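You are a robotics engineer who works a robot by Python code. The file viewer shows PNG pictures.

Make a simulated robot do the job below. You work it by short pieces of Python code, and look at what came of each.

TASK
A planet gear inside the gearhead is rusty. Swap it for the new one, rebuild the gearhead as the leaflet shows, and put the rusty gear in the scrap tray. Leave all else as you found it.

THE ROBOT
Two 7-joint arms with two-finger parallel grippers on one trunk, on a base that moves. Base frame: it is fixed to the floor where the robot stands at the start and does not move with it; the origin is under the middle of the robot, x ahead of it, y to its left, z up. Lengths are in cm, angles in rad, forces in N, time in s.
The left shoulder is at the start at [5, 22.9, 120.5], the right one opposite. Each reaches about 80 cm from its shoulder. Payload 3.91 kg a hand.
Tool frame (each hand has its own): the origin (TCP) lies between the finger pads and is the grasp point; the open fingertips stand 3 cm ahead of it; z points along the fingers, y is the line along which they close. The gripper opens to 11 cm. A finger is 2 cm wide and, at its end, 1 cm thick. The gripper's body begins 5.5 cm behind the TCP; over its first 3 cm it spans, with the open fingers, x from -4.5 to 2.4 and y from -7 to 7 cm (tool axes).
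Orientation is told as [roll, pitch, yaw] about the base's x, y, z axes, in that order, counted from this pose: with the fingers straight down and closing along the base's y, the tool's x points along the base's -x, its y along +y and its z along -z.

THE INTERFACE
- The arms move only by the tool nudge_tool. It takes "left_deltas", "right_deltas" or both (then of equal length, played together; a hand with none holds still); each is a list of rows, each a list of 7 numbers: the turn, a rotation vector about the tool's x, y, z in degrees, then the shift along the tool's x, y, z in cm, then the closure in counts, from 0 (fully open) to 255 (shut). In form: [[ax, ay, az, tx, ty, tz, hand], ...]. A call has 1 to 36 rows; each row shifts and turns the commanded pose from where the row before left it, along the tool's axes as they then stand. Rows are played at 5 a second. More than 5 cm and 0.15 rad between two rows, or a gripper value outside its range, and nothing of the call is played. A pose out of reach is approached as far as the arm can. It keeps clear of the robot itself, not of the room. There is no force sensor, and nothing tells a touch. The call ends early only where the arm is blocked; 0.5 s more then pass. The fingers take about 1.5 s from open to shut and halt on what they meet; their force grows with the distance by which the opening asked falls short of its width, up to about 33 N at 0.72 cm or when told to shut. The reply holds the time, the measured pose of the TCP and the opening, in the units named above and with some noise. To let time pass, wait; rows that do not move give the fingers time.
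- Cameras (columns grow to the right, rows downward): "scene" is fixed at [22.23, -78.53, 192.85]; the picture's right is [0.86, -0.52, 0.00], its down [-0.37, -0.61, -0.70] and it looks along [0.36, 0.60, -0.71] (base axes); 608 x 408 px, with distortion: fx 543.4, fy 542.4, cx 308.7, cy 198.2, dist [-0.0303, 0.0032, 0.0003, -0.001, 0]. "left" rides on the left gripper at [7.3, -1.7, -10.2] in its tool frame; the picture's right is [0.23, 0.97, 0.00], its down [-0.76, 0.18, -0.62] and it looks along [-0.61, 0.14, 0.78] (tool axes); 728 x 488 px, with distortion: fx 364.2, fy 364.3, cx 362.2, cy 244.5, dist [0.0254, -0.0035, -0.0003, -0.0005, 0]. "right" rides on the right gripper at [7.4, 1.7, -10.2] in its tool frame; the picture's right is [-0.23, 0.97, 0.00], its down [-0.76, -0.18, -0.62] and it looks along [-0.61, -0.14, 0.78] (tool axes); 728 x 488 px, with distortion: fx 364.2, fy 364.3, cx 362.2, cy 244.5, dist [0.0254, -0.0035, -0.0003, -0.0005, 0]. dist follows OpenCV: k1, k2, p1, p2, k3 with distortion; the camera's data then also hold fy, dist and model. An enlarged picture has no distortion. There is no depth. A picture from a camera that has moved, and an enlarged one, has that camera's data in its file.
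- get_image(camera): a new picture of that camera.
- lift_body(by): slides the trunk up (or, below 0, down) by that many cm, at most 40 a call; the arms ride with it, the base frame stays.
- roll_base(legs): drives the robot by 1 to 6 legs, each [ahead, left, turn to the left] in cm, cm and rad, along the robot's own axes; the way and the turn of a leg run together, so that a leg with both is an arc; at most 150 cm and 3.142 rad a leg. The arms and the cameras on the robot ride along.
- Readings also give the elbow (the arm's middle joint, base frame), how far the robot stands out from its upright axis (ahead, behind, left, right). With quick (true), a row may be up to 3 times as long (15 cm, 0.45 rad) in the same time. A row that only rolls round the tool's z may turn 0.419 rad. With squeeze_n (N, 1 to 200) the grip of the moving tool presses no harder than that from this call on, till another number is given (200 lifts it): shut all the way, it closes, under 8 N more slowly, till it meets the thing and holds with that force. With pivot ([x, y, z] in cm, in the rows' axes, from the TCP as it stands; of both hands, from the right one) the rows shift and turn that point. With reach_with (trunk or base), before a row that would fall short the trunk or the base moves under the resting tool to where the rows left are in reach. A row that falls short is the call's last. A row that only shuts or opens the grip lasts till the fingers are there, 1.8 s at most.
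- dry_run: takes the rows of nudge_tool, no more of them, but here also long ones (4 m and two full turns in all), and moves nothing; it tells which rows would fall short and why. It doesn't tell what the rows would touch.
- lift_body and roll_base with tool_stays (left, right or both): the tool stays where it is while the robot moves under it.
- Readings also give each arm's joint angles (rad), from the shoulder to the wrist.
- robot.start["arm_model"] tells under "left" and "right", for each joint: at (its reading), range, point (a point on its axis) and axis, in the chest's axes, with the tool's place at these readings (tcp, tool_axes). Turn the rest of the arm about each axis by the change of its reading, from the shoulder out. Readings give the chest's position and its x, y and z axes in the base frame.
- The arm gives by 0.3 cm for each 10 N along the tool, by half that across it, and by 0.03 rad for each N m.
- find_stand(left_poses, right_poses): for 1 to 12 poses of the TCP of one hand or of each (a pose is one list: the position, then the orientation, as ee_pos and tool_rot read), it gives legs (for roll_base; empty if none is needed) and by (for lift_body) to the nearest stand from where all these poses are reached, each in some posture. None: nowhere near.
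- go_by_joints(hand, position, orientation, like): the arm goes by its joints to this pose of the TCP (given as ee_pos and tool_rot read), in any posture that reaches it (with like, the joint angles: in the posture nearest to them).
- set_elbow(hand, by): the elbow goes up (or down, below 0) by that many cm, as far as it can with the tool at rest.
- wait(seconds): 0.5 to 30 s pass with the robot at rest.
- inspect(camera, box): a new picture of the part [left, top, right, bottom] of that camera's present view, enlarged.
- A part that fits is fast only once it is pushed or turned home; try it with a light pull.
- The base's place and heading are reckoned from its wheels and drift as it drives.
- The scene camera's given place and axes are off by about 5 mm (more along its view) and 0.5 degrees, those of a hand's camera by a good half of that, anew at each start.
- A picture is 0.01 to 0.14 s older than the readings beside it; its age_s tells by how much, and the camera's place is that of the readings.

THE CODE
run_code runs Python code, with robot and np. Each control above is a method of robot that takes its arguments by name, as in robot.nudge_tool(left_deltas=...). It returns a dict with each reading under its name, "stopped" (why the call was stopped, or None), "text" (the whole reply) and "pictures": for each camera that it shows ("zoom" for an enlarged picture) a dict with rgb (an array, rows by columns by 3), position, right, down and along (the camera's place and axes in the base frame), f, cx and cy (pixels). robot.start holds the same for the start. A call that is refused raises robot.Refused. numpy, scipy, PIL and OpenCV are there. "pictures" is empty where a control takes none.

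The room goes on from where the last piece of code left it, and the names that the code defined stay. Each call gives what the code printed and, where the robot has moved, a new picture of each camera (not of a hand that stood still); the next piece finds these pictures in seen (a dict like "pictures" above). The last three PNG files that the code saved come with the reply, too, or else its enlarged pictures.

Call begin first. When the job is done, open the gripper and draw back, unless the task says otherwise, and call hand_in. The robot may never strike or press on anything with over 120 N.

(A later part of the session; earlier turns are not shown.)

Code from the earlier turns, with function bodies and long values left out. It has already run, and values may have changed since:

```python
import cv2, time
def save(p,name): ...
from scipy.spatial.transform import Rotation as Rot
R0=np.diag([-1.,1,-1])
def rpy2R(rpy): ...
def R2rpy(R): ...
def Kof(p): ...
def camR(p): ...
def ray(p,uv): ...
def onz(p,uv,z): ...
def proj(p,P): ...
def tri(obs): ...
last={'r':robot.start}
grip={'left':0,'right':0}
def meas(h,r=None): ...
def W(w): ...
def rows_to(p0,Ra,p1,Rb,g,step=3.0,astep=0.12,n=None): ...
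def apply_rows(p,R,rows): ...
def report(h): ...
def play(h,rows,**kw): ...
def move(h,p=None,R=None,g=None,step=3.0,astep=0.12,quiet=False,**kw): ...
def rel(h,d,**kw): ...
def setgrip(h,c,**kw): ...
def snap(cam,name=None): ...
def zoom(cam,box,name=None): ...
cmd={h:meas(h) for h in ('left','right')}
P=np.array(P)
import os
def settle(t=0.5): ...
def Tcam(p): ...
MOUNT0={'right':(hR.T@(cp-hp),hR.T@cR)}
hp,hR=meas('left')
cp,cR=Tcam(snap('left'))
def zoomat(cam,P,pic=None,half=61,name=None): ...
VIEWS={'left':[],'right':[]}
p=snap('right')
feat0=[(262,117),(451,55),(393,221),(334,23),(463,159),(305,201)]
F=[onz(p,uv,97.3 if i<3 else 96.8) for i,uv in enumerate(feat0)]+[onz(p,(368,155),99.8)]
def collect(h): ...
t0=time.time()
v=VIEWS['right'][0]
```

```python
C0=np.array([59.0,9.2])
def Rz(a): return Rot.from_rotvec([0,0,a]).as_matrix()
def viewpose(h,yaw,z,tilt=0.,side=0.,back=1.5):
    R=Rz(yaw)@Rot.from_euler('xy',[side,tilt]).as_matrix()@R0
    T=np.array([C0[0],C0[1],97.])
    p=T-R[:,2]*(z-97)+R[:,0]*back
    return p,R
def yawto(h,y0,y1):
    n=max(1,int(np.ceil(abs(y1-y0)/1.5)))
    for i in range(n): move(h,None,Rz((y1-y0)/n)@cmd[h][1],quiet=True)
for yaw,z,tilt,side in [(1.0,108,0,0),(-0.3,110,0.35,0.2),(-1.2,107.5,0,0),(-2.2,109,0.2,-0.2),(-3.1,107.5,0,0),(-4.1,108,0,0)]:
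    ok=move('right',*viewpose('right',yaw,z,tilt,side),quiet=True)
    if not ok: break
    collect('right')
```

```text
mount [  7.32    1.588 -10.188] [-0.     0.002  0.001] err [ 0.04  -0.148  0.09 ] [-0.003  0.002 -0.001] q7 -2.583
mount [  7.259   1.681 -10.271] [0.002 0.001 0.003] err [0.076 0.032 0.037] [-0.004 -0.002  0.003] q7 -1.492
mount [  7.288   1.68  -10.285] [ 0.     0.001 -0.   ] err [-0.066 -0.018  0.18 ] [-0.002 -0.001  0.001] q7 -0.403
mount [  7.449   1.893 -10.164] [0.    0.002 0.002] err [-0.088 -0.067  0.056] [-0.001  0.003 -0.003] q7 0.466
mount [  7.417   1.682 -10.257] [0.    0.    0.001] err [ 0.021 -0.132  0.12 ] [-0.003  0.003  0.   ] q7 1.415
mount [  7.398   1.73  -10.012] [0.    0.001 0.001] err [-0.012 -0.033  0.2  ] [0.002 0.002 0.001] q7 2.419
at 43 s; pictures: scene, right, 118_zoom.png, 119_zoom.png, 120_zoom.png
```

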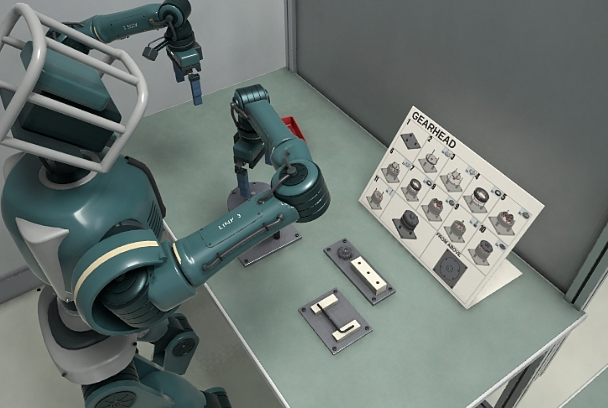

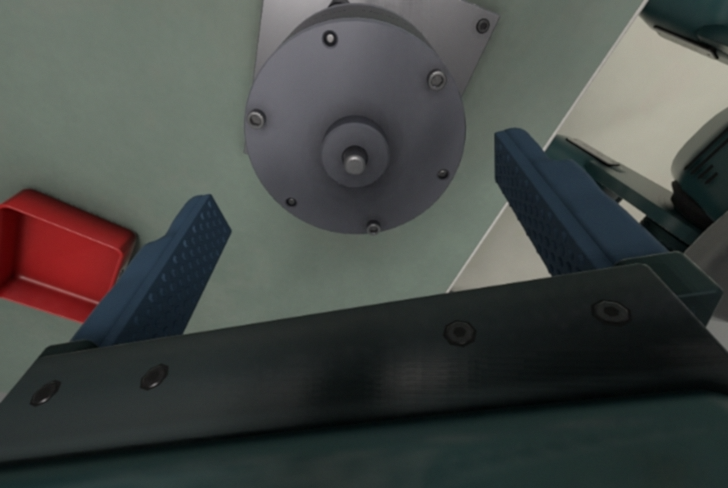

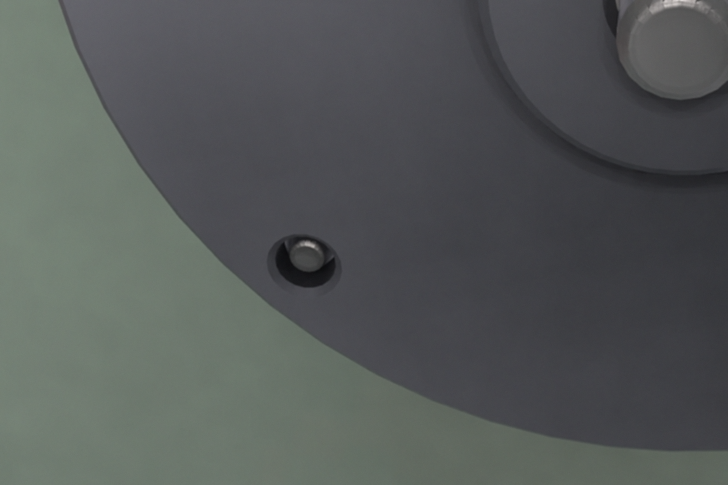

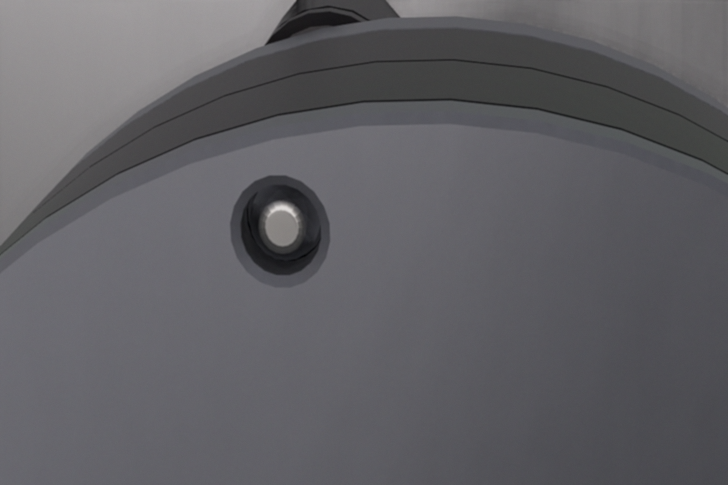

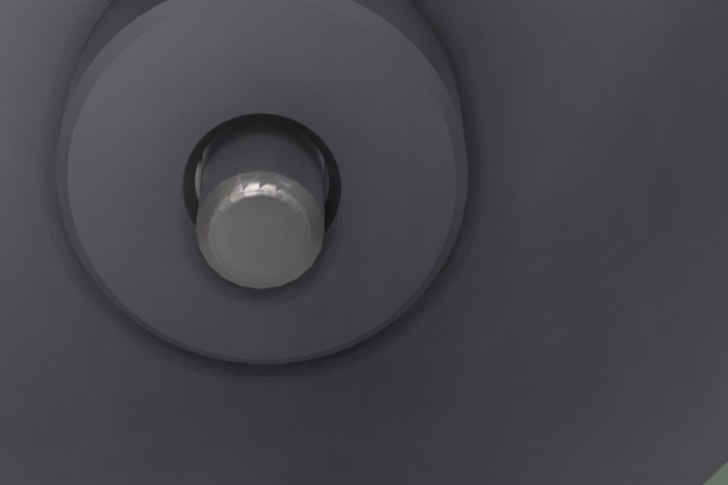

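```python
from scipy.optimize import least_squares
from scipy import ndimage as ndi
def ortho(p,c,half=1.0,n=100,ax=None):
    # top view: up=+x, left=+y
    s=(np.arange(n)+0.5)/n*2*half-half
    c=np.array(c,float)
    if ax is None: ax=(np.array([0,-1.,0]),np.array([-1.,0,0]))
    P=c+s[None,:,None]*ax[0]+s[:,None,None]*ax[1]
    K,D=Kof(p);Q=(P.reshape(-1,3)-np.array(p['position']))@camR(p)
    x=Q[:,0]/Q[:,2];y=Q[:,1]/Q[:,2];r2=x*x+y*y
    k=1+D[0]*r2+D[1]*r2*r2
    u=K[0,0]*(x*k+2*D[2]*x*y+D[3]*(r2+2*x*x))+K[0,2];v=K[1,1]*(y*k+D[2]*(r2+2*y*y)+2*D[3]*x*y)+K[1,2]
    return cv2.remap(p['rgb'],u.reshape(n,n).astype('f4'),v.reshape(n,n).astype('f4'),cv2.INTER_CUBIC)
def o2w(c,half,n,uv):
    return np.array(c,float)+np.array([-((uv[1]+0.5)/n*2*half-half),-((uv[0]+0.5)/n*2*half-half),0])
def w2o(c,half,n,P):
    d=np.array(P)[:2]-np.array(c)[:2]; return ((-d[1]+half)/(2*half)*n-0.5,(-d[0]+half)/(2*half)*n-0.5)
def gam(im,g=0.6): return (255*(im/255.)**g).astype('u1')
M=np.vstack([np.hstack([gam(ortho(v['z'][i],F[i],1.2,130)) for i in range(7)]) for v in VIEWS['right']])
save(M,'a.png')
```

```text
at 43 s; pictures: a.png
```

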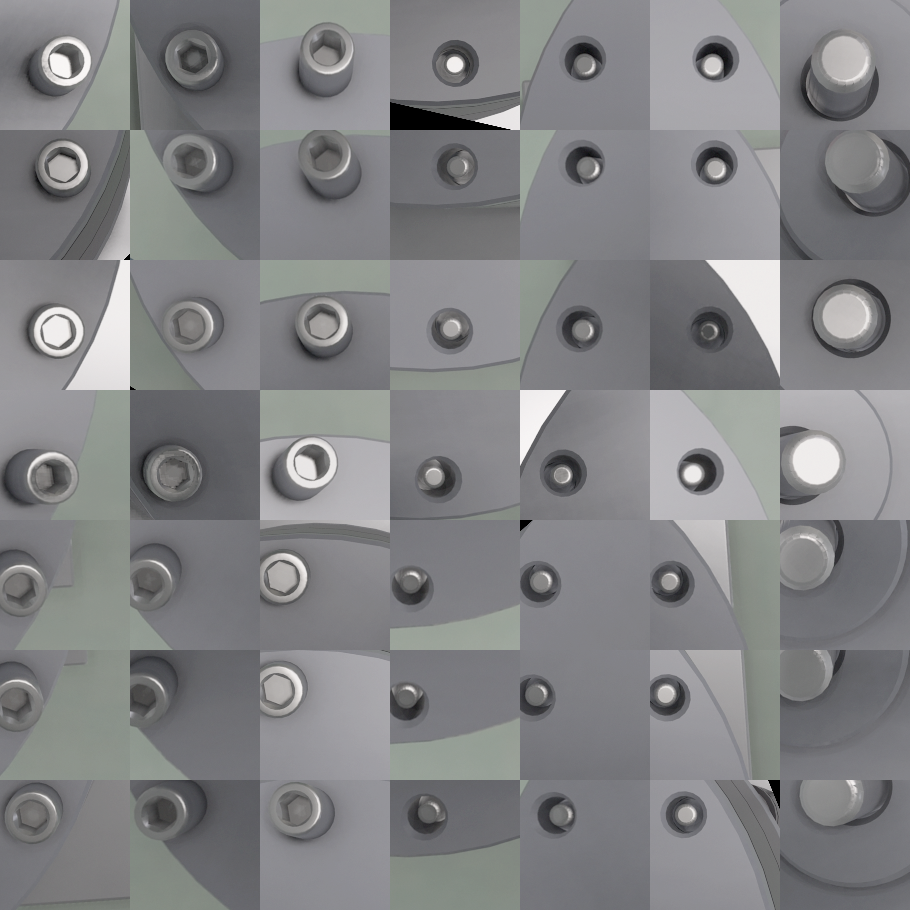

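```python
def grad(im,s=1.2):
    g=np.log(im.astype(float).mean(2)+8)
    return ndi.gaussian_filter(g,s,order=(0,1)),ndi.gaussian_filter(g,s,order=(1,0))
def shape_pts(kind,r,ang=0,m=72):
    if kind=='c':
        t=np.arange(m)/m*2*np.pi; n=np.c_[np.cos(t),np.sin(t)]; return r*n,n
    P=[];N=[]
    for k in range(6):
        a=ang+k*np.pi/3;n=np.array([np.cos(a),np.sin(a)]);t=np.array([-n[1],n[0]])
        for s in np.linspace(-0.45,0.45,9): P.append(r*n+s*r*t);N.append(n)
    return np.array(P),np.array(N)
def findshape(p,c,kind,rs,search=1.0,signed=0,res=0.0125,sat=0.01,angs=None):
    half=search+max(rs)*1.2+0.1;n=int(2*half/res);half=n*res/2
    im=ortho(p,c,half,n);gx,gy=grad(im)
    Gx=(-gy).astype('f4');Gy=(-gx).astype('f4')  # world x,y gradient
    mag=np.hypot(Gx,Gy);w=1/(mag+sat);Ux=Gx*w;Uy=Gy*w
    k=int(search/res);best=(-9,)
    mid=n//2
    for r in rs:
        for ang in ([0] if kind=='c' else (angs if angs is not None else np.radians(np.arange(0,60,4)))):
            P,N=shape_pts(kind,r,ang);acc=np.zeros((2*k+1,2*k+1),'f4')
            for q,nn in zip(P,N):
                i=mid+int(round(-q[0]/res));j=mid+int(round(-q[1]/res))
                d=Ux[i-k:i+k+1,j-k:j+k+1]*nn[0]+Uy[i-k:i+k+1,j-k:j+k+1]*nn[1]
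                acc+= d*np.abs(d)*signed if signed else d*d
            acc/=len(P);ij=np.unravel_index(acc.argmax(),acc.shape)
            if acc[ij]>best[0]: best=(acc[ij],r,ang,(mid-k+ij[1],mid-k+ij[0]))
    s,r,ang,uv=best;X=o2w(c,half,n,uv)
    def sc(x):
        P,N=shape_pts(kind,x[2],x[3]);Q=P+x[:2];u,v=w2o(c,half,n,Q.T.copy().T[0]) 
        d=Q-np.array(c)[:2];u=(-d[:,1]+half)/res-0.5;v=(-d[:,0]+half)/res-0.5
        g=ndi.map_coordinates(Gx,[v,u],order=1)*N[:,0]+ndi.map_coordinates(Gy,[v,u],order=1)*N[:,1]
        if signed: g=np.maximum(g*signed,0)
        return -np.mean(np.sqrt(np.abs(g)+1e-3))
    from scipy.optimize import minimize
    x0=np.array([X[0],X[1],r,ang]);o=minimize(sc,x0,method='Nelder-Mead',options=dict(initial_simplex=np.vstack([x0,x0+np.diag([.01,.01,.005,.03])]),xatol=1e-3,fatol=1e-6))
    return np.array([o.x[0],o.x[1],c[2]]),o.x[2],o.x[3],float(s)
def detect(v,pics=None,FF=None,search=1.3):
    out=[]
    for i in range(6):
        p=(pics or v['z'])[i];c=(FF if FF is not None else F)[i]
        if i<3: X,r,a,s=findshape(p,c,'h',[0.25,0.262,0.275],search,res=0.016)
        else: X,r,a,s=findshape(p,c,'c',[0.39,0.405,0.42,0.435],search,signed=1,res=0.016)
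        out.append((X,r,a,s,proj(p,X)[0]))
    return out
for v in VIEWS['right']:
    v['det']=detect(v); print([ (round(d[1],3),round(np.degrees(d[2])%60),round(d[3],2)) for d in v['det']])
M=np.vstack([np.hstack([gam(ortho(v['z'][i],v['det'][i][0],0.7,130)) for i in range(6)]) for v in VIEWS['right']])
save(M,'a.png')
```

```text
[(np.float64(0.258), 41, 0.79), (np.float64(0.247), 40, 0.88), (np.float64(0.281), 39, 0.73), (np.float64(0.432), 2, 0.9), (np.float64(0.345), 24, 0.78), (np.float64(0.418), 3, 0.88)]
[(np.float64(0.252), 36, 0.87), (np.float64(0.266), 41, 0.78), (np.float64(0.281), 39, 0.73), (np.float64(0.381), 4, 0.75), (np.float64(0.424), 1, 0.75), (np.float64(0.344), 1, 0.81)]
[(np.float64(0.253), 39, 0.91), (np.float64(0.248), 35, 0.77), (np.float64(0.242), 41, 0.83), (np.float64(0.377), 2, 0.82), (np.float64(0.43), 2, 0.81), (np.float64(0.392), 7, 0.77)]
[(np.float64(0.271), 41, 0.74), (np.float64(0.287), 40, 0.73), (np.float64(0.259), 37, 0.76), (np.float64(0.434), 1, 0.79), (np.float64(0.434), 2, 0.86), (np.float64(0.427), 2, 0.9)]
[(np.float64(0.277), 37, 0.76), (np.float64(0.273), 42, 0.75), (np.float64(0.253), 39, 0.91), (np.float64(0.361), 5, 0.69), (np.float64(0.347), 17, 0.8), (np.float64(0.372), 6, 0.81)]
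[(np.float64(0.278), 42, 0.74), (np.float64(0.266), 39, 0.81), (np.float64(0.243), 40, 0.87), (np.float64(0.35), 7, 0.66), (np.float64(0.347), 8, 0.78), (np.float64(0.434), 1, 0.85)]
[(np.float64(0.249), 41, 0.76), (np.float64(0.264), 37, 0.79), (np.float64(0.261), 41, 0.73), (np.float64(0.369), 4, 0.69), (np.float64(0.347), 6, 0.71), (np.float64(0.374), 4, 0.84)]
at 43 s; pictures: a.png
```

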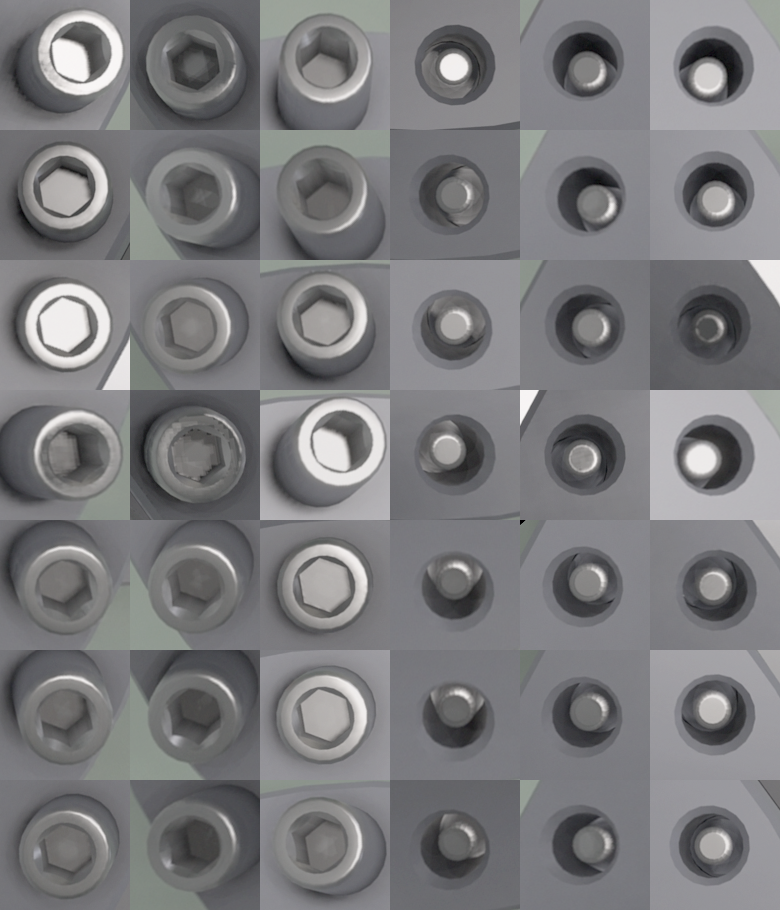

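```python
from scipy.optimize import minimize
def fit_tpl(p,c,P,N,S=None,search=0.6,res=0.0125,sat=0.01,sig=1.2):
    half=search+np.abs(P).max()+0.12;n=2*int(half/res);half=n*res/2
    im=ortho(p,c,half,n);gx,gy=grad(im,sig);Gx=-gy;Gy=-gx
    w=1/(np.hypot(Gx,Gy)+sat);Ux=(Gx*w).astype('f4');Uy=(Gy*w).astype('f4')
    S=np.zeros(len(P)) if S is None else S
    k=int(search/res);mid=n//2;acc=np.zeros((2*k+1,2*k+1),'f4')
    for q,nn,s in zip(P,N,S):
        i=mid+int(round(-q[0]/res));j=mid+int(round(-q[1]/res))
        d=Ux[i-k:i+k+1,j-k:j+k+1]*nn[0]+Uy[i-k:i+k+1,j-k:j+k+1]*nn[1]
        acc+= d*np.abs(d)*s if s else d*d
    ij=np.unravel_index(acc.argmax(),acc.shape);X=o2w(c,half,n,(mid-k+ij[1],mid-k+ij[0]))
    def sc(x):
        d=P+x-np.array(c)[:2];u=(-d[:,1]+half)/res-0.5;v=(-d[:,0]+half)/res-0.5
        g=ndi.map_coordinates(Gx,[v,u],order=1)*N[:,0]+ndi.map_coordinates(Gy,[v,u],order=1)*N[:,1]
        g=np.where(S!=0,np.maximum(g*S,0),np.abs(g))
        return -np.mean(np.sqrt(g+1e-3))
    x0=X[:2];o=minimize(sc,x0,method='Nelder-Mead',options=dict(initial_simplex=np.vstack([x0,x0+np.diag([.01,.01])]),xatol=5e-4,fatol=1e-7))
    return np.array([o.x[0],o.x[1],c[2]]),float(acc[ij]/len(P))
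def tpl_screw(ang):
    P1,N1=shape_pts('h',0.277,ang);P2,N2=shape_pts('c',0.47)
    return np.vstack([P1,P2]),np.vstack([N1,N2]),np.r_[np.zeros(len(P1)),np.zeros(len(P2))]
def tpl_hole(r=0.43,s=1):
    P,N=shape_pts('c',r);return P,N,s*np.ones(len(P))
def detect2(v,cs):
    out=[]
    for i in range(6):
        T=tpl_screw(np.radians(40)) if i<3 else tpl_hole()
        X,s=fit_tpl(v['z'][i],cs[i],*T,search=0.25)
        out.append((X,0,0,s,proj(v['z'][i],X)[0]))
    return out
for v in VIEWS['right']: v['det2']=detect2(v,[d[0] for d in v['det']])
M=np.vstack([np.hstack([gam(ortho(v['z'][i],v['det2'][i][0],0.7,130)) for i in range(6)]) for v in VIEWS['right']])
for k in range(65,M.shape[0],130): M[k,::3]=(255,0,0)
for k in range(65,M.shape[1],130): M[::3,k]=(255,0,0)
save(M,'a.png')
def corr(p,x):
    q=dict(p);cR=camR(p);q['position']=np.array(p['position'],float)+cR@x[:3];R=cR@Rot.from_rotvec(x[3:6]).as_matrix()
    q['right'],q['down'],q['along']=R.T;return q
def BA(views,X0,key='det2',fixX=False):
    def res(x):
        X=X0 if fixX else x[6:].reshape(-1,3);o=[]
        for v in views:
            for i in range(6):
                q=corr(v['z'][i],x[:6]);O,d=ray(q,v[key][i][4]);e=(X[i]-O);e=e-d*(e@d);o+=list(e)
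        return np.r_[o,x[:3]*0.02,x[3:6]*1.0]
    o=least_squares(res,np.r_[np.zeros(6),[] if fixX else np.ravel(X0)],loss='soft_l1',f_scale=0.02)
    e=res(o.x)[:-6].reshape(len(views),6,3)
    return o.x[:6],(X0 if fixX else o.x[6:].reshape(-1,3)),e
x,X,e=BA(VIEWS['right'],np.array(F[:6]));print(x,x[3:]*1000);print(X);print(e.mean(1));print((e-e.mean(1,keepdims=True)).std())
```

```text
[ 0.593 -0.565  1.913 -0.002 -0.003 -0.012] [ -2.272  -2.541 -11.978]
[[56.848  4.635 97.378]
 [56.119 14.163 97.329]
 [64.711 10.02  97.337]
 [53.74   9.175 96.897]
 [61.592 14.569 96.828]
 [62.329  5.054 96.863]]
[[-0.005 -0.036  0.006]
 [-0.03   0.06   0.008]
 [-0.025 -0.003 -0.005]
 [ 0.105  0.022 -0.009]
 [-0.072 -0.024  0.024]
 [ 0.017 -0.012 -0.01 ]
 [ 0.114  0.021  0.   ]]
0.015313128713416892
at 43 s; pictures: a.png
```

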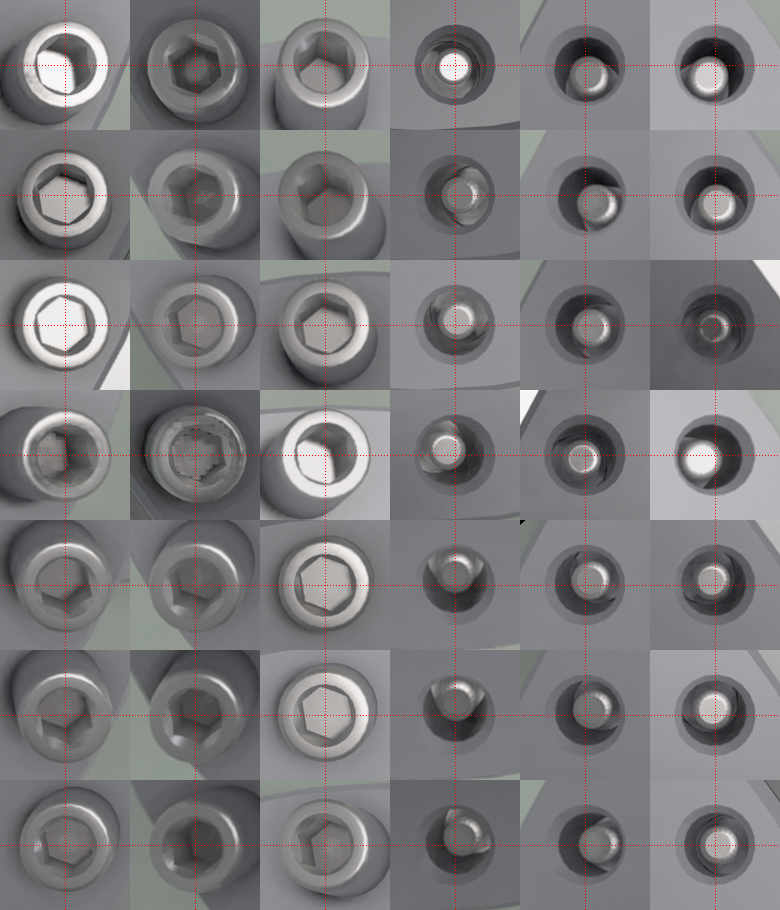

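```python
def collect(h,FF=None):
    settle(1.0); p=snap(h); hp,hR=meas(h); cp,cR=Tcam(p)
    zs=[zoomat(h,f,p) for f in F[:6]]
    v=dict(hp=hp,hR=hR,pic=p,z=zs,cmd=cmd[h],q=last['r'][h+'_joint angles'])
    VIEWS[h].append(v)
    print('mount',hR.T@(cp-hp),Rot.from_matrix(MOUNT0[h][1].T@hR.T@cR).as_rotvec(),'err',hp-cmd[h][0],Rot.from_matrix(hR@cmd[h][1].T).as_rotvec(),'q7',last['r'][h+'_joint angles'][6])
    v['det2']=[]
    for i in range(6):
        T=tpl_screw(np.radians(40)) if i<3 else tpl_hole()
        X,s=fit_tpl(zs[i],F[i],*T,search=1.2,res=0.016); X,s=fit_tpl(zs[i],X,*T,search=0.1)
        v['det2'].append((X,0,0,s,proj(zs[i],X)[0]))
    print([round(d[3],2) for d in v['det2']])
move('right',None,Rz(-2.5)@R0,quiet=True);move('right',None,Rz(-1.2)@R0,quiet=True);move('right',[58,9,110],Rz(0)@R0,quiet=True)
for pp,rpy in [([52,9,118],[0,0,0]),([57,-3,112],[0.3,0.0,-0.3]),([55,15,113],[0,0.1,0.0]),([57,9,104.5],[0,0.0,0.0])]:
    if not move('right',pp,rpy,quiet=True): break
    collect('right')
move('right',[57,9,110],[0,0,0])
M=np.vstack([np.hstack([gam(ortho(v['z'][i],v['det2'][i][0],0.7,100)) for i in range(6)]) for v in VIEWS['right'][7:]])
save(M,'a.png')
```

```text
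mount [  7.179   1.717 -10.055] [-0.002 -0.001  0.001] err [-0.12 -0.11  0.23] [0.002 0.003 0.001] q7 -1.442
[0.78, 0.73, 0.69, 0.86, 0.79, 0.84]
mount [  7.351   1.729 -10.3  ] [-0.     0.003  0.002] err [-0.01 -0.04  0.1 ] [-0.002  0.003 -0.006] q7 -1.356
[0.69, 0.0, 0.61, 0.0, 0.67, 0.77]
mount [  7.245   1.529 -10.234] [-0.001  0.001  0.002] err [-0.02 -0.05  0.24] [-0.    -0.001 -0.005] q7 -1.564
[0.8, 0.85, 0.71, 0.91, 0.85, 0.87]
mount [  7.205   1.707 -10.227] [-0.001 -0.     0.002] err [ 0.06 -0.12  0.27] [-0.004  0.    -0.003] q7 -1.548
[0.69, 0.61, 0.61, 0.89, 0.76, 0.85]
right p [ 56.96   9.01 110.42] rpy [-0.004  0.    -0.003] err [-0.04  0.01  0.42] aerr [-0.004  0.    -0.003] w 10.96 q [ 1.785  0.073 -1.511  1.63  -1.351  1.635 -1.56 ]
at 59 s; pictures: scene, right, a.png
```

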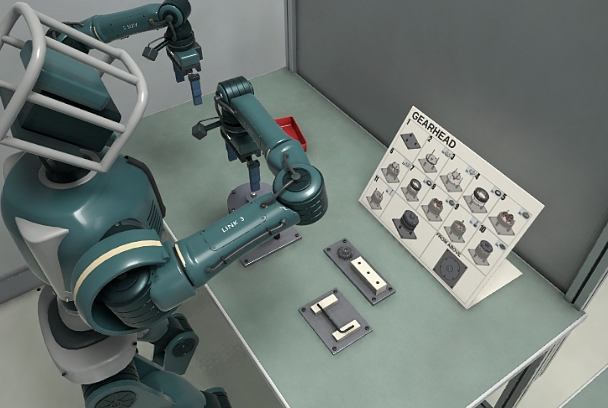

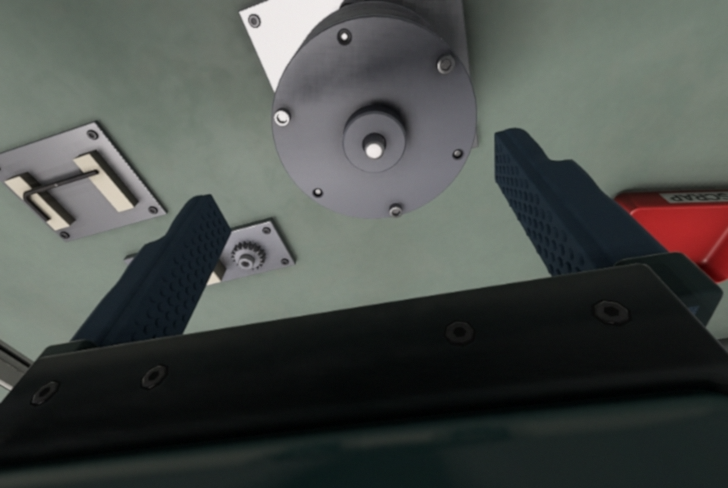

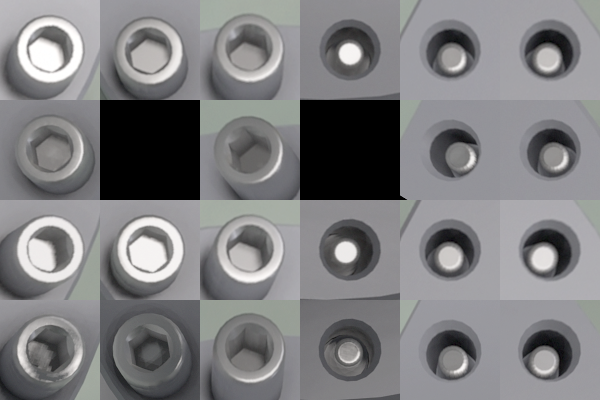

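```python
def normpt(p,uv):
    K,D=Kof(p);return cv2.undistortPoints(np.array([[uv]],float),K,D)[0,0]
def BA2(h,views,X0,src='cam',sp=0.06,sr=0.001,fixX=False):
    nv=len(views);obs=[]
    base=[]
    for k,v in enumerate(views):
        if src=='cam': base.append(Tcam(v['pic']))
        else:
            hp,hR=(v['hp'],v['hR']) if src=='hand' else v['cmd']
            base.append((hp+hR@MOUNT0[h][0],hR@MOUNT0[h][1]))
        for i in range(6):
            if v['det2'][i][3]>0.5: obs.append((k,i,normpt(v['z'][i],v['det2'][i][4])))
    def unpack(x): return x[:6],(X0 if fixX else x[6:24].reshape(6,3)),x[24:].reshape(nv,6)
    def res(x):
        m,X,d=unpack(x);o=[];cams=[]
        for k in range(nv):
            p,R=base[k];p=p+R@m[:3]+d[k,:3];R=Rot.from_rotvec(d[k,3:]).as_matrix()@R@Rot.from_rotvec(m[3:]).as_matrix();cams.append((p,R))
        for k,i,u in obs:
            q=cams[k][1].T@(X[i]-cams[k][0]);o+=list((q[:2]/q[2]-u)/0.0004)
        return np.r_[o,m[:3]/0.4,m[3:]/0.006,(d[:,:3]/sp).ravel(),(d[:,3:]/sr).ravel(),(x[6:24]-np.ravel(X0))*1e-3]
    o=least_squares(res,np.r_[np.zeros(6),np.ravel(X0),np.zeros(6*nv)],loss='soft_l1',f_scale=2)
    m,X,d=unpack(o.x);cov=np.linalg.inv(o.jac.T@o.jac)
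    print(src,'cost',o.cost,'pix rms',res(o.x)[:2*len(obs)].std(),'m',m[:3],m[3:]*1000,'sd',np.sqrt(np.diag(cov))[:3],'d sd',d[:,:3].std(0),d[:,3:].std(0)*1000)
    return m,X,d
for src in ('hand','cmd','cam'):
    m,X,d=BA2('right',VIEWS['right'],np.array(F[:6]),src)
print(X);print(d*[1,1,1,1000,1000,1000]);c=X.mean(0);print(c,np.linalg.norm((X-c)[:,:2],axis=1),np.degrees(np.arctan2((X-c)[:,1],(X-c)[:,0])))
```

```text
hand cost 34.526423364370686 pix rms 0.6703835736153821 m [ 0.641 -0.088  0.536] [ 4.122  0.805 -0.731] sd [0.042 0.096 0.161] d sd [0.027 0.041 0.043] [0.327 0.236 0.705]
cmd cost 65.20763841584176 pix rms 0.7345543232519688 m [ 0.662 -0.037  0.451] [ 2.823 -0.336  0.66 ] sd [0.043 0.097 0.165] d sd [0.051 0.051 0.068] [0.401 0.32  2.443]
cam cost 36.23292409922078 pix rms 0.6372625225521547 m [ 0.522 -0.026  0.696] [ 4.01  -1.705 -1.411] sd [0.043 0.095 0.162] d sd [0.058 0.027 0.064] [0.198 0.322 0.398]
[[56.673  4.408 97.541]
 [55.996 14.449 97.528]
 [65.016 10.009 97.54 ]
 [53.432  9.231 96.997]
 [61.779 14.833 97.005]
 [62.457  4.802 97.001]]
[[-0.013 -0.031  0.035 -0.359 -0.265 -0.048]
 [-0.027  0.05   0.031  0.254  0.197  0.124]
 [-0.024 -0.007  0.014  0.044  0.114  0.385]
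 [ 0.103 -0.026 -0.119  0.122 -0.475 -0.487]
 [-0.095 -0.007  0.068  0.109  0.648  0.319]
 [-0.008 -0.01  -0.046 -0.265 -0.013  0.204]
 [ 0.111 -0.021  0.122  0.202 -0.422 -0.454]
 [-0.038  0.051  0.026  0.121  0.053  0.595]
 [ 0.041  0.003 -0.047 -0.106 -0.017  0.394]
 [ 0.013  0.014 -0.05   0.177  0.021 -0.165]
 [-0.03  -0.011 -0.032  0.26   0.445 -0.675]]
[59.225  9.622 97.269] [5.805 5.808 5.803 5.807 5.803 5.803] [-116.086  123.786    3.823 -176.14    63.893  -56.157]
at 59 s; pictures: none, as the robot has not moved
```

```python
def meanmount(h):
    ts=[];Rs=[]
    for v in VIEWS[h]:
        cp,cR=Tcam(v['pic']);ts.append(v['hR'].T@(cp-v['hp']));Rs.append(v['hR'].T@cR)
    return np.mean(ts,0),Rot.from_matrix(Rs).mean().as_matrix()
MOUNT0['right']=meanmount('right');print(MOUNT0['right'][0])
MC={'right':m.copy()}
GX=X.copy();F=list(GX)
def toolpic(h,p):
    # picture with camera pose expressed in the tool frame
    q=dict(p);t,R=MOUNT0[h];q['position']=t;q['right'],q['down'],q['along']=R.T;return corr(q,MC[h])
def mark(p,pts,col=(255,0,0),im=None,r=3):
    im=p['rgb'].copy() if im is None else im
    for u,v in proj(p,pts):
        if abs(u)<1e4 and abs(v)<1e4: cv2.drawMarker(im,(int(round(u)),int(round(v))),col,cv2.MARKER_CROSS,2*r+3,1)
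    return im
ims=[]
for box in ([450,110,572,192],[150,175,272,257]):
    q=toolpic('right',zoom('right',box))
    ims.append(mark(q,[[sx,sy*5.48,z] for sx in(-1,1) for sy in (-1,1) for z in (3,2,1)],im=gam(q['rgb'])))
save(np.hstack(ims),'a.png')
move('right',[60,-24,105],[0,0,0])
C0=np.array([59.2,9.6])
move('left',[57.5,9.6,112],[0,0,0])
for yaw,z,tilt,side in [(0,107.5,0,0),(-0.6,112,-0.2,0.2),(0.5,110,0.35,-0.2),(1.4,107.5,0,0),(2.3,111,0.2,0.2),(3.1,107.5,0,0),(4.2,108,0,0)]:
    ok=move('left',*viewpose('left',yaw,z,tilt,side),quiet=True)
    if not ok: break
    collect('left')
```

```text
[  7.31    1.689 -10.197]
right p [ 59.85 -24.15 105.18] rpy [-0.002  0.002 -0.003] err [-0.15 -0.15  0.18] aerr [-0.002  0.002 -0.003] w 10.96 q [ 1.655  1.094 -1.553  2.04  -1.494  1.639 -2.182]
left p [ 57.46   9.77 111.77] rpy [0.004 0.001 0.005] err [-0.04  0.17 -0.23] aerr [0.004 0.001 0.005] w 11.02 q [ 2.     0.518 -1.712  1.943 -1.196  1.511 -1.758]
mount [  7.405  -1.618 -10.066] [ 0.001 -0.001 -0.001] err [ 0.05  0.17 -0.04] [0.002 0.001 0.003] q7 -1.742
[0.78, 0.68, 0.64, 0.83, 0.66, 0.8]
mount [  7.369  -1.715 -10.132] [ 0.001  0.002 -0.   ] err [-0.054  0.15  -0.02 ] [ 0.002 -0.006 -0.003] q7 -2.033
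[0.71, 0.69, 0.65, 0.84, 0.71, 0.77]
mount [  7.415  -1.634 -10.256] [ 0.001 -0.    -0.001] err [-0.039  0.014 -0.073] [ 0.005 -0.004 -0.002] q7 -1.6
[0.77, 0.77, 0.78, 0.85, 0.8, 0.88]
mount [  7.235  -1.665 -10.244] [-0.002 -0.002 -0.001] err [-0.165  0.088 -0.04 ] [-0.001  0.005  0.002] q7 -0.408
[0.69, 0.61, 0.62, 0.54, 0.67, 0.83]
mount [  7.16   -1.791 -10.223] [-0.001 -0.002  0.001] err [-0.107 -0.03  -0.045] [ 0.003 -0.     0.001] q7 0.201
[0.72, 0.62, 0.84, 0.68, 0.77, 0.86]
mount [  7.419  -1.672 -10.102] [ 0.     0.001 -0.001] err [-0.089  0.112  0.11 ] [ 0.002 -0.002  0.001] q7 1.122
[0.64, 0.63, 0.83, 0.61, 0.69, 0.83]
mount [  7.532  -1.89  -10.214] [0.001 0.002 0.001] err [-0.055 -0.017 -0.03 ] [ 0.    -0.001 -0.004] q7 2.194
[0.69, 0.73, 0.77, 0.77, 0.83, 0.85]
at 85 s; pictures: scene, right, left, a.png
```

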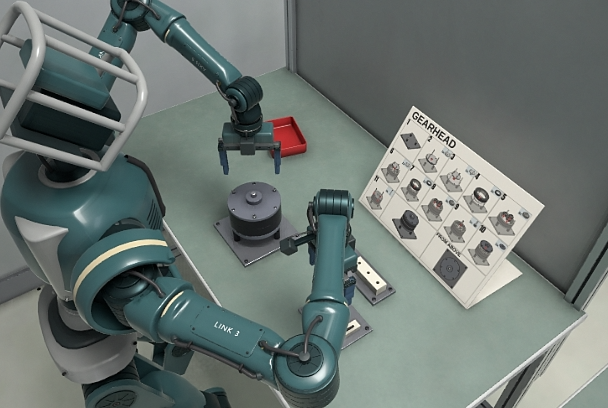

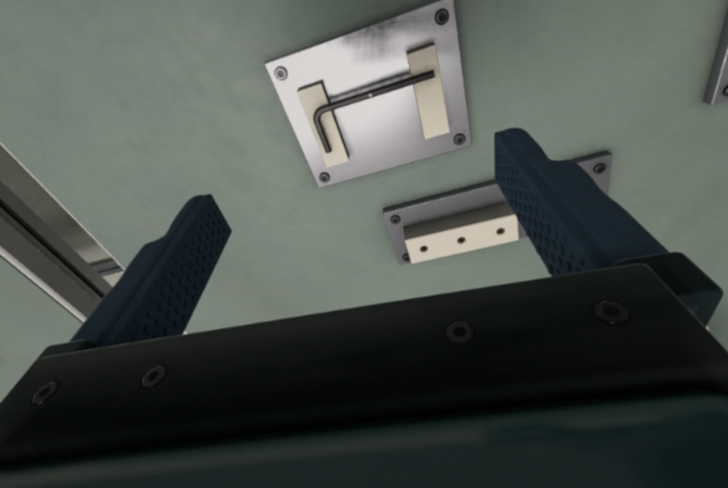

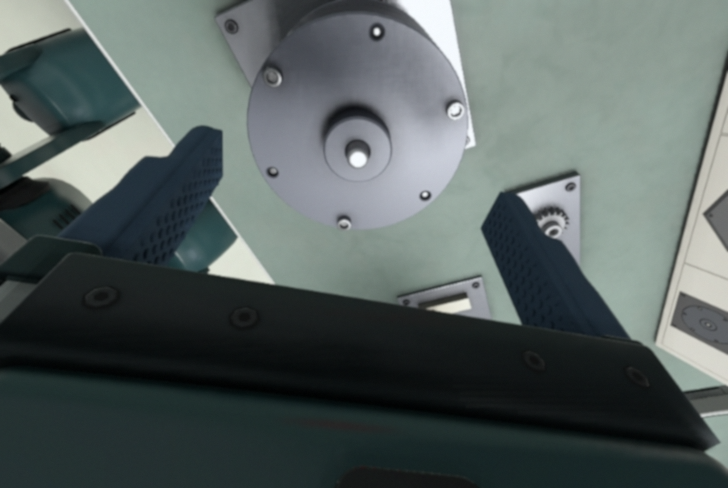

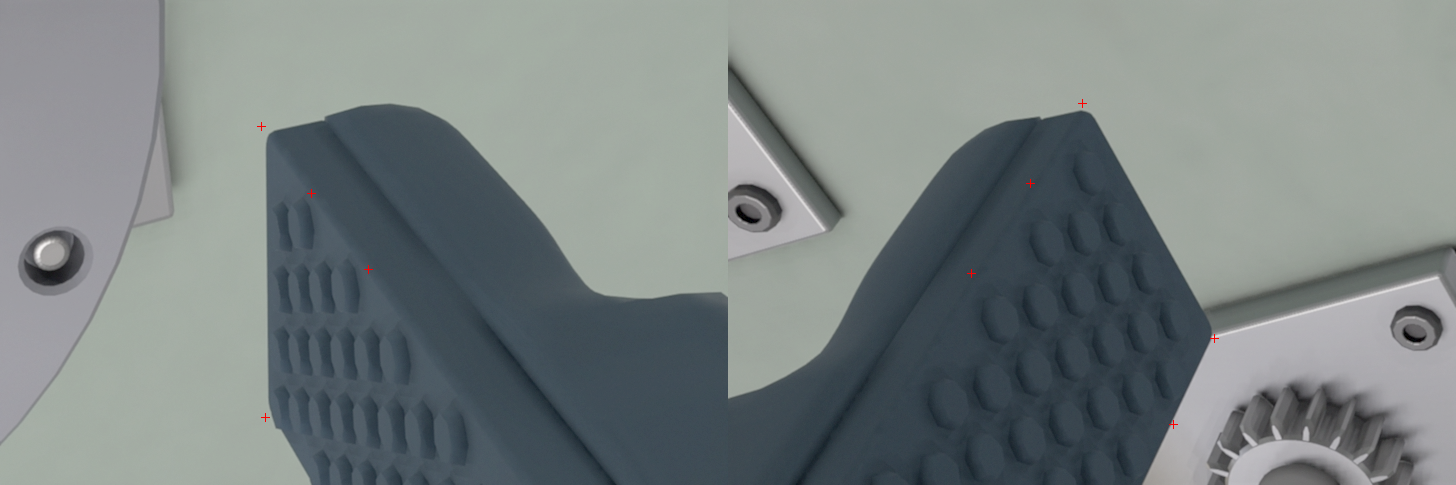

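```python
m,X,d=BA2('left',VIEWS['left'],GX,'cam');print(X-GX)
m,X,d=BA2('left',VIEWS['left'],GX,'cam',fixX=True);print(d*[1,1,1,1000,1000,1000])
MC['left']=m.copy();MOUNT0['left']=meanmount('left');print(MOUNT0['left'][0])
ims=[]
for box in ([150,110,272,192],[450,175,572,257]):
    q=toolpic('left',zoom('left',box))
    ims.append(mark(q,[[sx,sy*5.5,z] for sx in(-1,1) for sy in (-1,1) for z in (3,2,1)],im=gam(q['rgb'])))
save(np.hstack(ims),'a.png')
```

```text
cam cost 40.42973309605415 pix rms 0.977048233138989 m [-0.161  0.153  0.181] [-0.183  3.857 -5.147] sd [0.055 0.111 0.271] d sd [0.035 0.033 0.061] [0.259 0.334 0.769]
[[-0.112  0.054  0.062]
 [-0.154  0.126  0.052]
 [-0.116  0.124  0.1  ]
 [-0.145  0.087  0.039]
 [-0.127  0.139  0.055]
 [-0.087  0.102  0.043]]
cam cost 91.49203343125758 pix rms 1.4210884574293279 m [-0.167  0.055  0.328] [-1.162  1.461 -2.263] sd [0.042 0.041 0.03 ] d sd [0.037 0.043 0.06 ] [0.338 0.28  0.78 ]
[[ 0.068 -0.074  0.103  0.027 -0.615 -1.215]
 [ 0.139 -0.049 -0.012 -0.537 -0.91  -0.536]
 [ 0.109 -0.022 -0.056 -0.178 -0.307 -0.555]
 [ 0.128 -0.119 -0.081 -1.058 -0.332  0.377]
 [ 0.086 -0.146  0.068 -0.687 -0.304  0.847]
 [ 0.064 -0.071  0.023 -0.477 -0.12   0.021]
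 [ 0.174 -0.135  0.001 -0.198 -0.018  1.154]]
[  7.362  -1.712 -10.177]
at 85 s; pictures: a.png
```

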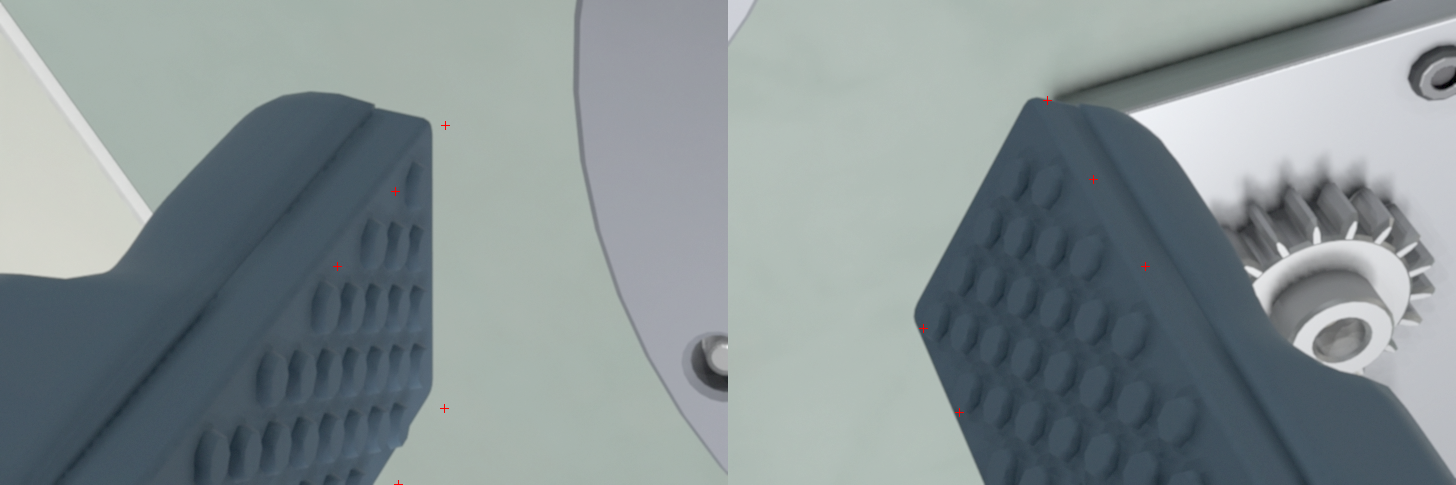

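```python
m,XL,d=BA2('left',VIEWS['left'],GX,'cam');MC['left']=m.copy()
zl=[zoom('left',box) for box in ([150,110,272,192],[450,175,572,257])]
obsL=[(0,[0.97,-5.52,3],(432,120)),(0,[-0.97,-5.52,3],(433,393)),(1,[0.97,5.52,3],(307,96)),(1,[-0.97,5.52,3],(185,316))]
for k,P,uv in obsL: print(proj(toolpic('left',zl[k]),P),uv)
zr=[zoom('right',box) for box in ([450,110,572,192],[150,175,272,257])]
obsR=[(0,[0.97,5.52,3],(266,133)),(0,[-0.97,5.52,3],(268,412)),(1,[0.97,-5.52,3],(358,109)),(1,[-0.97,-5.52,3],(485,333))]
for k,P,uv in obsR: print(proj(toolpic('right',zr[k]),P),uv)
save(np.zeros((8,8,3),'u1'),'a.png')
```

```text
cam cost 40.42973309605415 pix rms 0.977048233138989 m [-0.161  0.153  0.181] [-0.183  3.857 -5.147] sd [0.055 0.111 0.271] d sd [0.035 0.033 0.061] [0.259 0.334 0.769]
[[446.015 119.968]] (432, 120)
[[444.14  392.195]] (433, 393)
[[305.934  98.371]] (307, 96)
[[186.33  317.606]] (185, 316)
[[268.37  129.313]] (266, 133)
[[270.921 411.653]] (268, 412)
[[350.458 108.   ]] (358, 109)
[[478.618 335.253]] (485, 333)
at 85 s; pictures: a.png
```

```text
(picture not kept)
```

```python
def refineMC(h,zs,obs):
    m0=MC[h].copy()
    def res(x):
        MC[h]=m0+np.r_[x[:6]];o=[]
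        for k,P,uv in obs:
            P=np.array(P,float);P[1]+=np.sign(P[1])*x[6];o+=list((proj(toolpic(h,zs[k]),P)[0]-uv)/3)
        return np.r_[o,x[:3]/0.04,x[3:6]/0.0015,x[6]/0.05]
    o=least_squares(res,np.zeros(7),x_scale=[1,1,1,.02,.02,.02,1]);print(o.x,res(o.x)[:8]*3)
refineMC('left',zl,obsL);refineMC('right',zr,obsR)
def fused(h,p):
    hp,hR=meas(h);cp,cR=Tcam(p);t,Rm=MOUNT0[h]
    R2=cR@Rm.T;R=Rot.from_matrix([hR,R2]).mean(weights=[0.35,0.65]).as_matrix();p2=cp-R@t
    return (hp+p2)/2,R
def withpose(h,p,hp,hR):
    q=toolpic(h,p);cp,cR=Tcam(q);q['position']=hp+hR@cp;q['right'],q['down'],q['along']=(hR@cR).T;q['hp']=hp;q['hR']=hR;q['h']=h;return q
def cam(h,name=None):
    p=snap(h,name);return withpose(h,p,*fused(h,p))
def zm(h,P,half=61,name=None,ref=None,g=None):
    ref=ref or cam(h);p=zoomat(h,P,ref,half);q=withpose(h,p,ref['hp'],ref['hR'])
    if name: save(gam(q['rgb'],g) if g else q['rgb'],name)
    return q
def sync(h,t=0.6):
    if t: settle(t)
    p=cam(h);cmd[h]=(p['hp'].copy(),p['hR'].copy());return p
def goto(h,p=None,R=None,tol=0.07,it=2,**kw):
    p=cmd[h][0].copy() if p is None else np.array(p,float);R=cmd[h][1].copy() if R is None else (rpy2R(R) if np.shape(R)==(3,) else R)
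    for i in range(it+1):
        if not move(h,p,R,quiet=True,**kw): return None
        settle(0.6);c=cam(h);e=c['hp']-p;ea=Rot.from_matrix(c['hR']@R.T).as_rotvec()
        if (np.abs(e).max()<tol and np.abs(ea).max()<0.003) or i==it: break
        cmd[h]=(c['hp'].copy(),c['hR'].copy())
    print(h,'at',c['hp'],'rpy',R2rpy(c['hR']),'e',e,'ea',ea,'w',last['r'][h+'_gripper_width'],'q7',last['r'][h+'_joint angles'][6]);return c
def roll(h,ang,g=None):
    n=max(1,int(np.ceil(abs(ang)/0.35)));return play(h,[[0,0,np.degrees(ang/n),0,0,0,grip[h] if g is None else g]]*n)
move('left',[59,9.6,114],None,quiet=True);roll('left',4.2);move('left',[56,30,115],[0,0,0])
c=goto('right',[57,-25,96],[0,0,0])
k1=zm('right',[61,-24.5,87],110,'a.png',c,0.7)
roll('right',1.57);roll('right',1.57);roll('right',1.5)
c=goto('right',[61,-27,97],[0,0,1.62])
k2=zm('right',[61,-24.5,87],130,'b.png',c,0.7)
```

```text
[ 0.028 -0.001  0.011 -0.     0.     0.001  0.033] [ 1.518 -1.205 -0.139 -1.487 -1.481  1.78   1.098  1.16 ]
[-0.012 -0.002 -0.017 -0.    -0.    -0.    -0.026] [-0.363 -1.534  0.42   1.248 -0.498 -1.29   0.021  1.78 ]
left p [ 55.92  30.02 114.96] rpy [-0.002 -0.003  0.   ] err [-0.08  0.02 -0.04] aerr [-0.002 -0.003 -0.   ] w 11.02 q [ 1.925  1.154 -1.51   2.077 -1.251  1.829 -2.18 ]
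right at [ 57.003 -24.996  95.956] rpy [-0.001 -0.002  0.001] e [ 0.003  0.004 -0.044] ea [-0.001 -0.002  0.001] w 10.96 q7 -2.164
right at [ 60.936 -26.99   97.065] rpy [ 0.    -0.001  1.616] e [-0.064  0.01   0.065] ea [ 0.001  0.    -0.004] w 10.96 q7 2.372
at 102 s; pictures: scene, right, left, a.png, b.png
```

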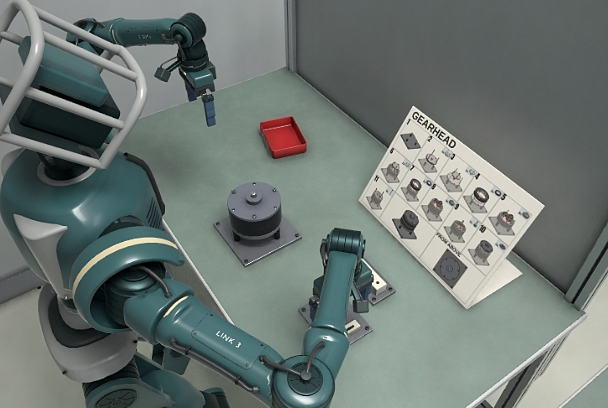

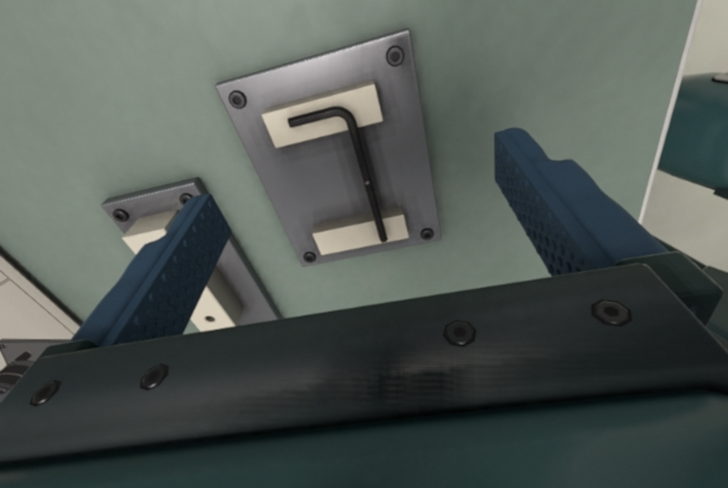

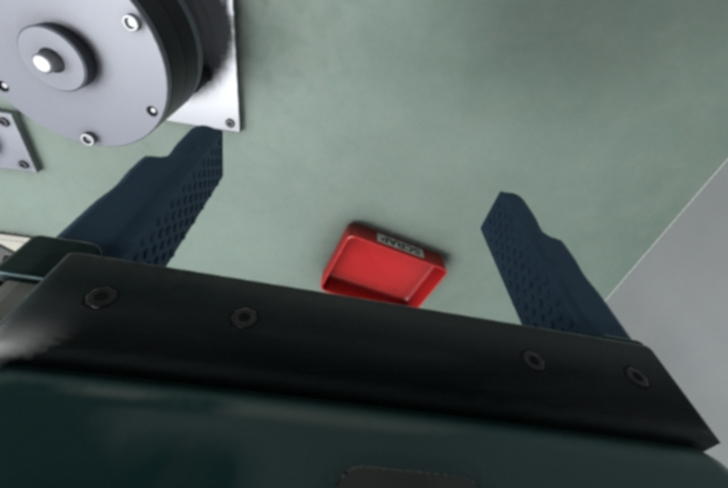

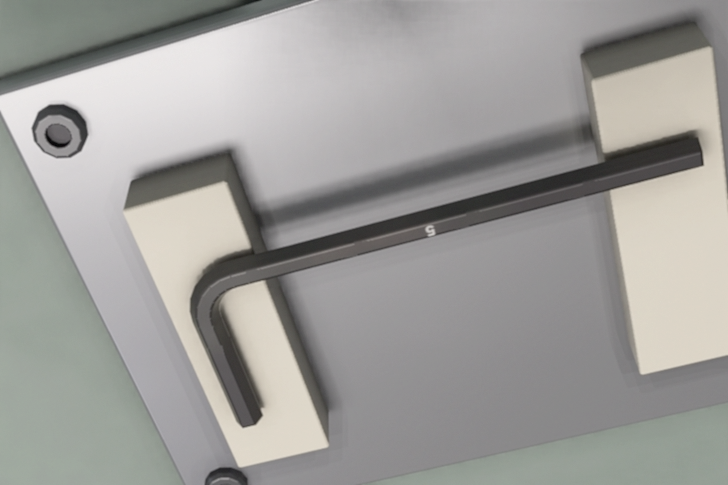

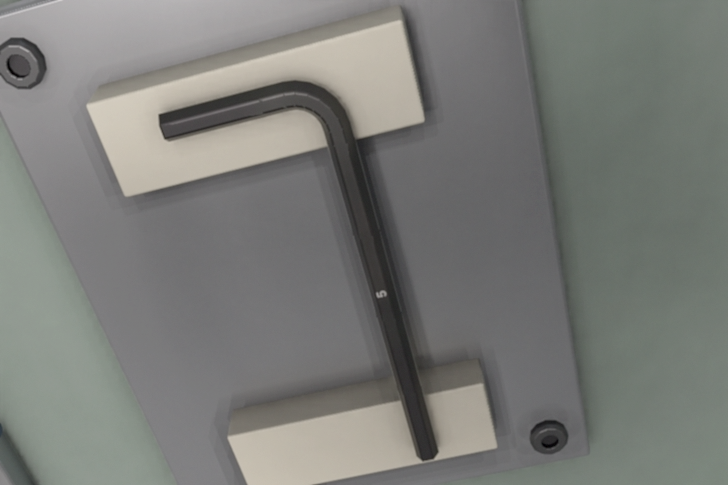

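```python
for n,a,b in [('five',(430,230),(381,294)),('restA near out',(124,209),(402,19)),('restA near in',(227,181),(425,121)),('restA far in',(329,446),(125,197)),('restA far out',(241,466),(87,103)),('restB near in',(592,80),(483,383)),('restB far in',(641,374),(228,436)),('restB near out',(712,46),(497,446)),('restB base',(582,55),(478,360)),('tip top',(250,427),(162,127)),('long end top',(702,158),(428,459))]:
    print(n,*tri([(k1,a),(k2,b)]))
zr_=86.7
save(np.hstack([gam(ortho(k,[61.5,-24.5,87.0],6,600)) for k in (k1,k2)]),'a.png')
```

```text
five [ 60.862 -23.339  87.231] [0.011, 0.011]
restA near out [ 59.545 -28.602  86.654] [0.032, 0.032]
restA near in [ 59.403 -26.655  86.698] [0.029, 0.029]
restA far in [ 65.727 -26.222  86.684] [0.013, 0.013]
restA far out [ 65.871 -28.167  86.621] [0.044, 0.044]
restB near in [ 58.974 -20.292  86.694] [0.026, 0.026]
restB far in [ 65.275 -19.86   86.678] [0.026, 0.026]
restB near out [ 58.846 -18.344  86.649] [0.029, 0.029]
restB base [ 58.998 -20.262  85.617] [0.011, 0.011]
tip top [ 64.45  -27.593  87.154] [0.073, 0.073]
long end top [ 60.534 -18.679  87.192] [0.021, 0.021]
at 102 s; pictures: a.png
```

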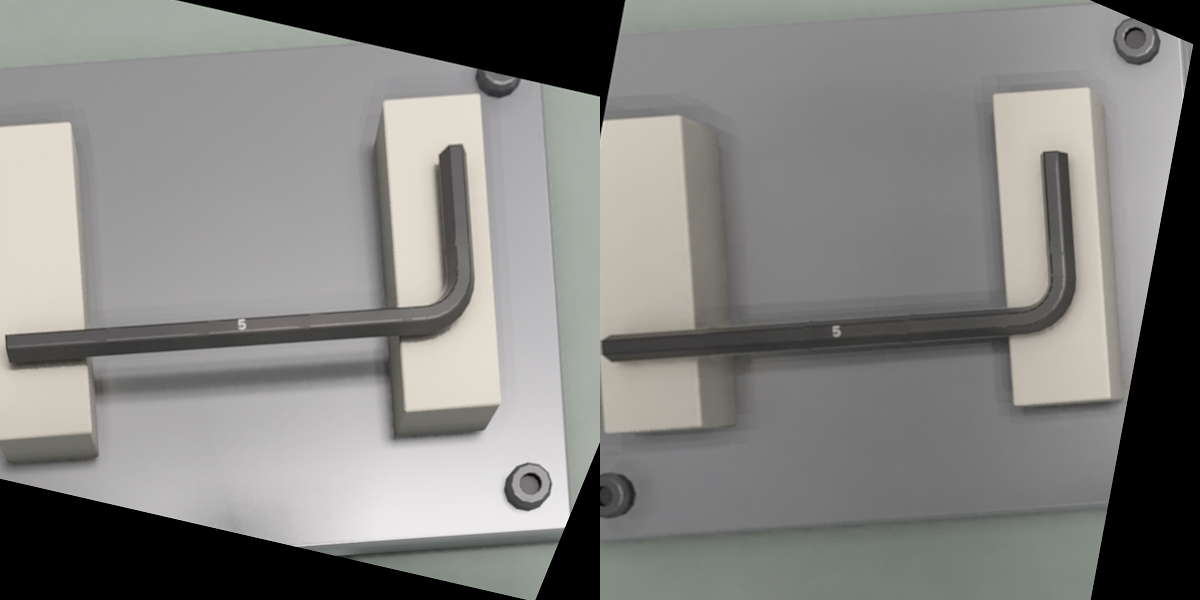

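```python
ez=np.array([0,0,1.]);th=np.radians(3.9)
ks=np.array([np.cos(th),np.sin(th),0]);ka=np.array([-np.sin(th),np.cos(th),0]);kc=np.array([61.146,-27.82,86.93])
def frame(x,z):
    z=np.array(z,float);z/=np.linalg.norm(z);x=np.array(x,float);x=x-z*(x@z);x/=np.linalg.norm(x);return np.c_[x,np.cross(z,x),z]
Rk=frame(-ka,-(np.cos(np.pi/6)*ez+0.5*ks));pk=kc+6.1*ka-2.45*Rk[:,2]
print(pk,R2rpy(Rk))
setgrip('right',W(1.4))
c=goto('right',pk-4*Rk[:,2],Rk)
c=goto('right',pk-1.3*Rk[:,2],Rk,step=1.0)
q=zm('right',kc+5*ka,90,None,c)
save(mark(q,[kc+t*ka for t in range(10)]+[kc+3.3*ks],im=gam(q['rgb'])),'a.png')
```

```text
[ 61.953 -21.651  89.052] [0.524 0.    1.639]
right width 1.34
right at [ 63.853 -21.58   92.602] rpy [0.522 0.001 1.636] e [-0.095 -0.065  0.086] ea [-0.001 -0.001 -0.003] w 1.34 q7 2.218
right at [ 62.523 -21.684  90.192] rpy [0.524 0.001 1.636] e [-0.078 -0.078  0.014] ea [-0.001  0.001 -0.003] w 1.34 q7 2.232
at 111 s; pictures: scene, right, a.png
```

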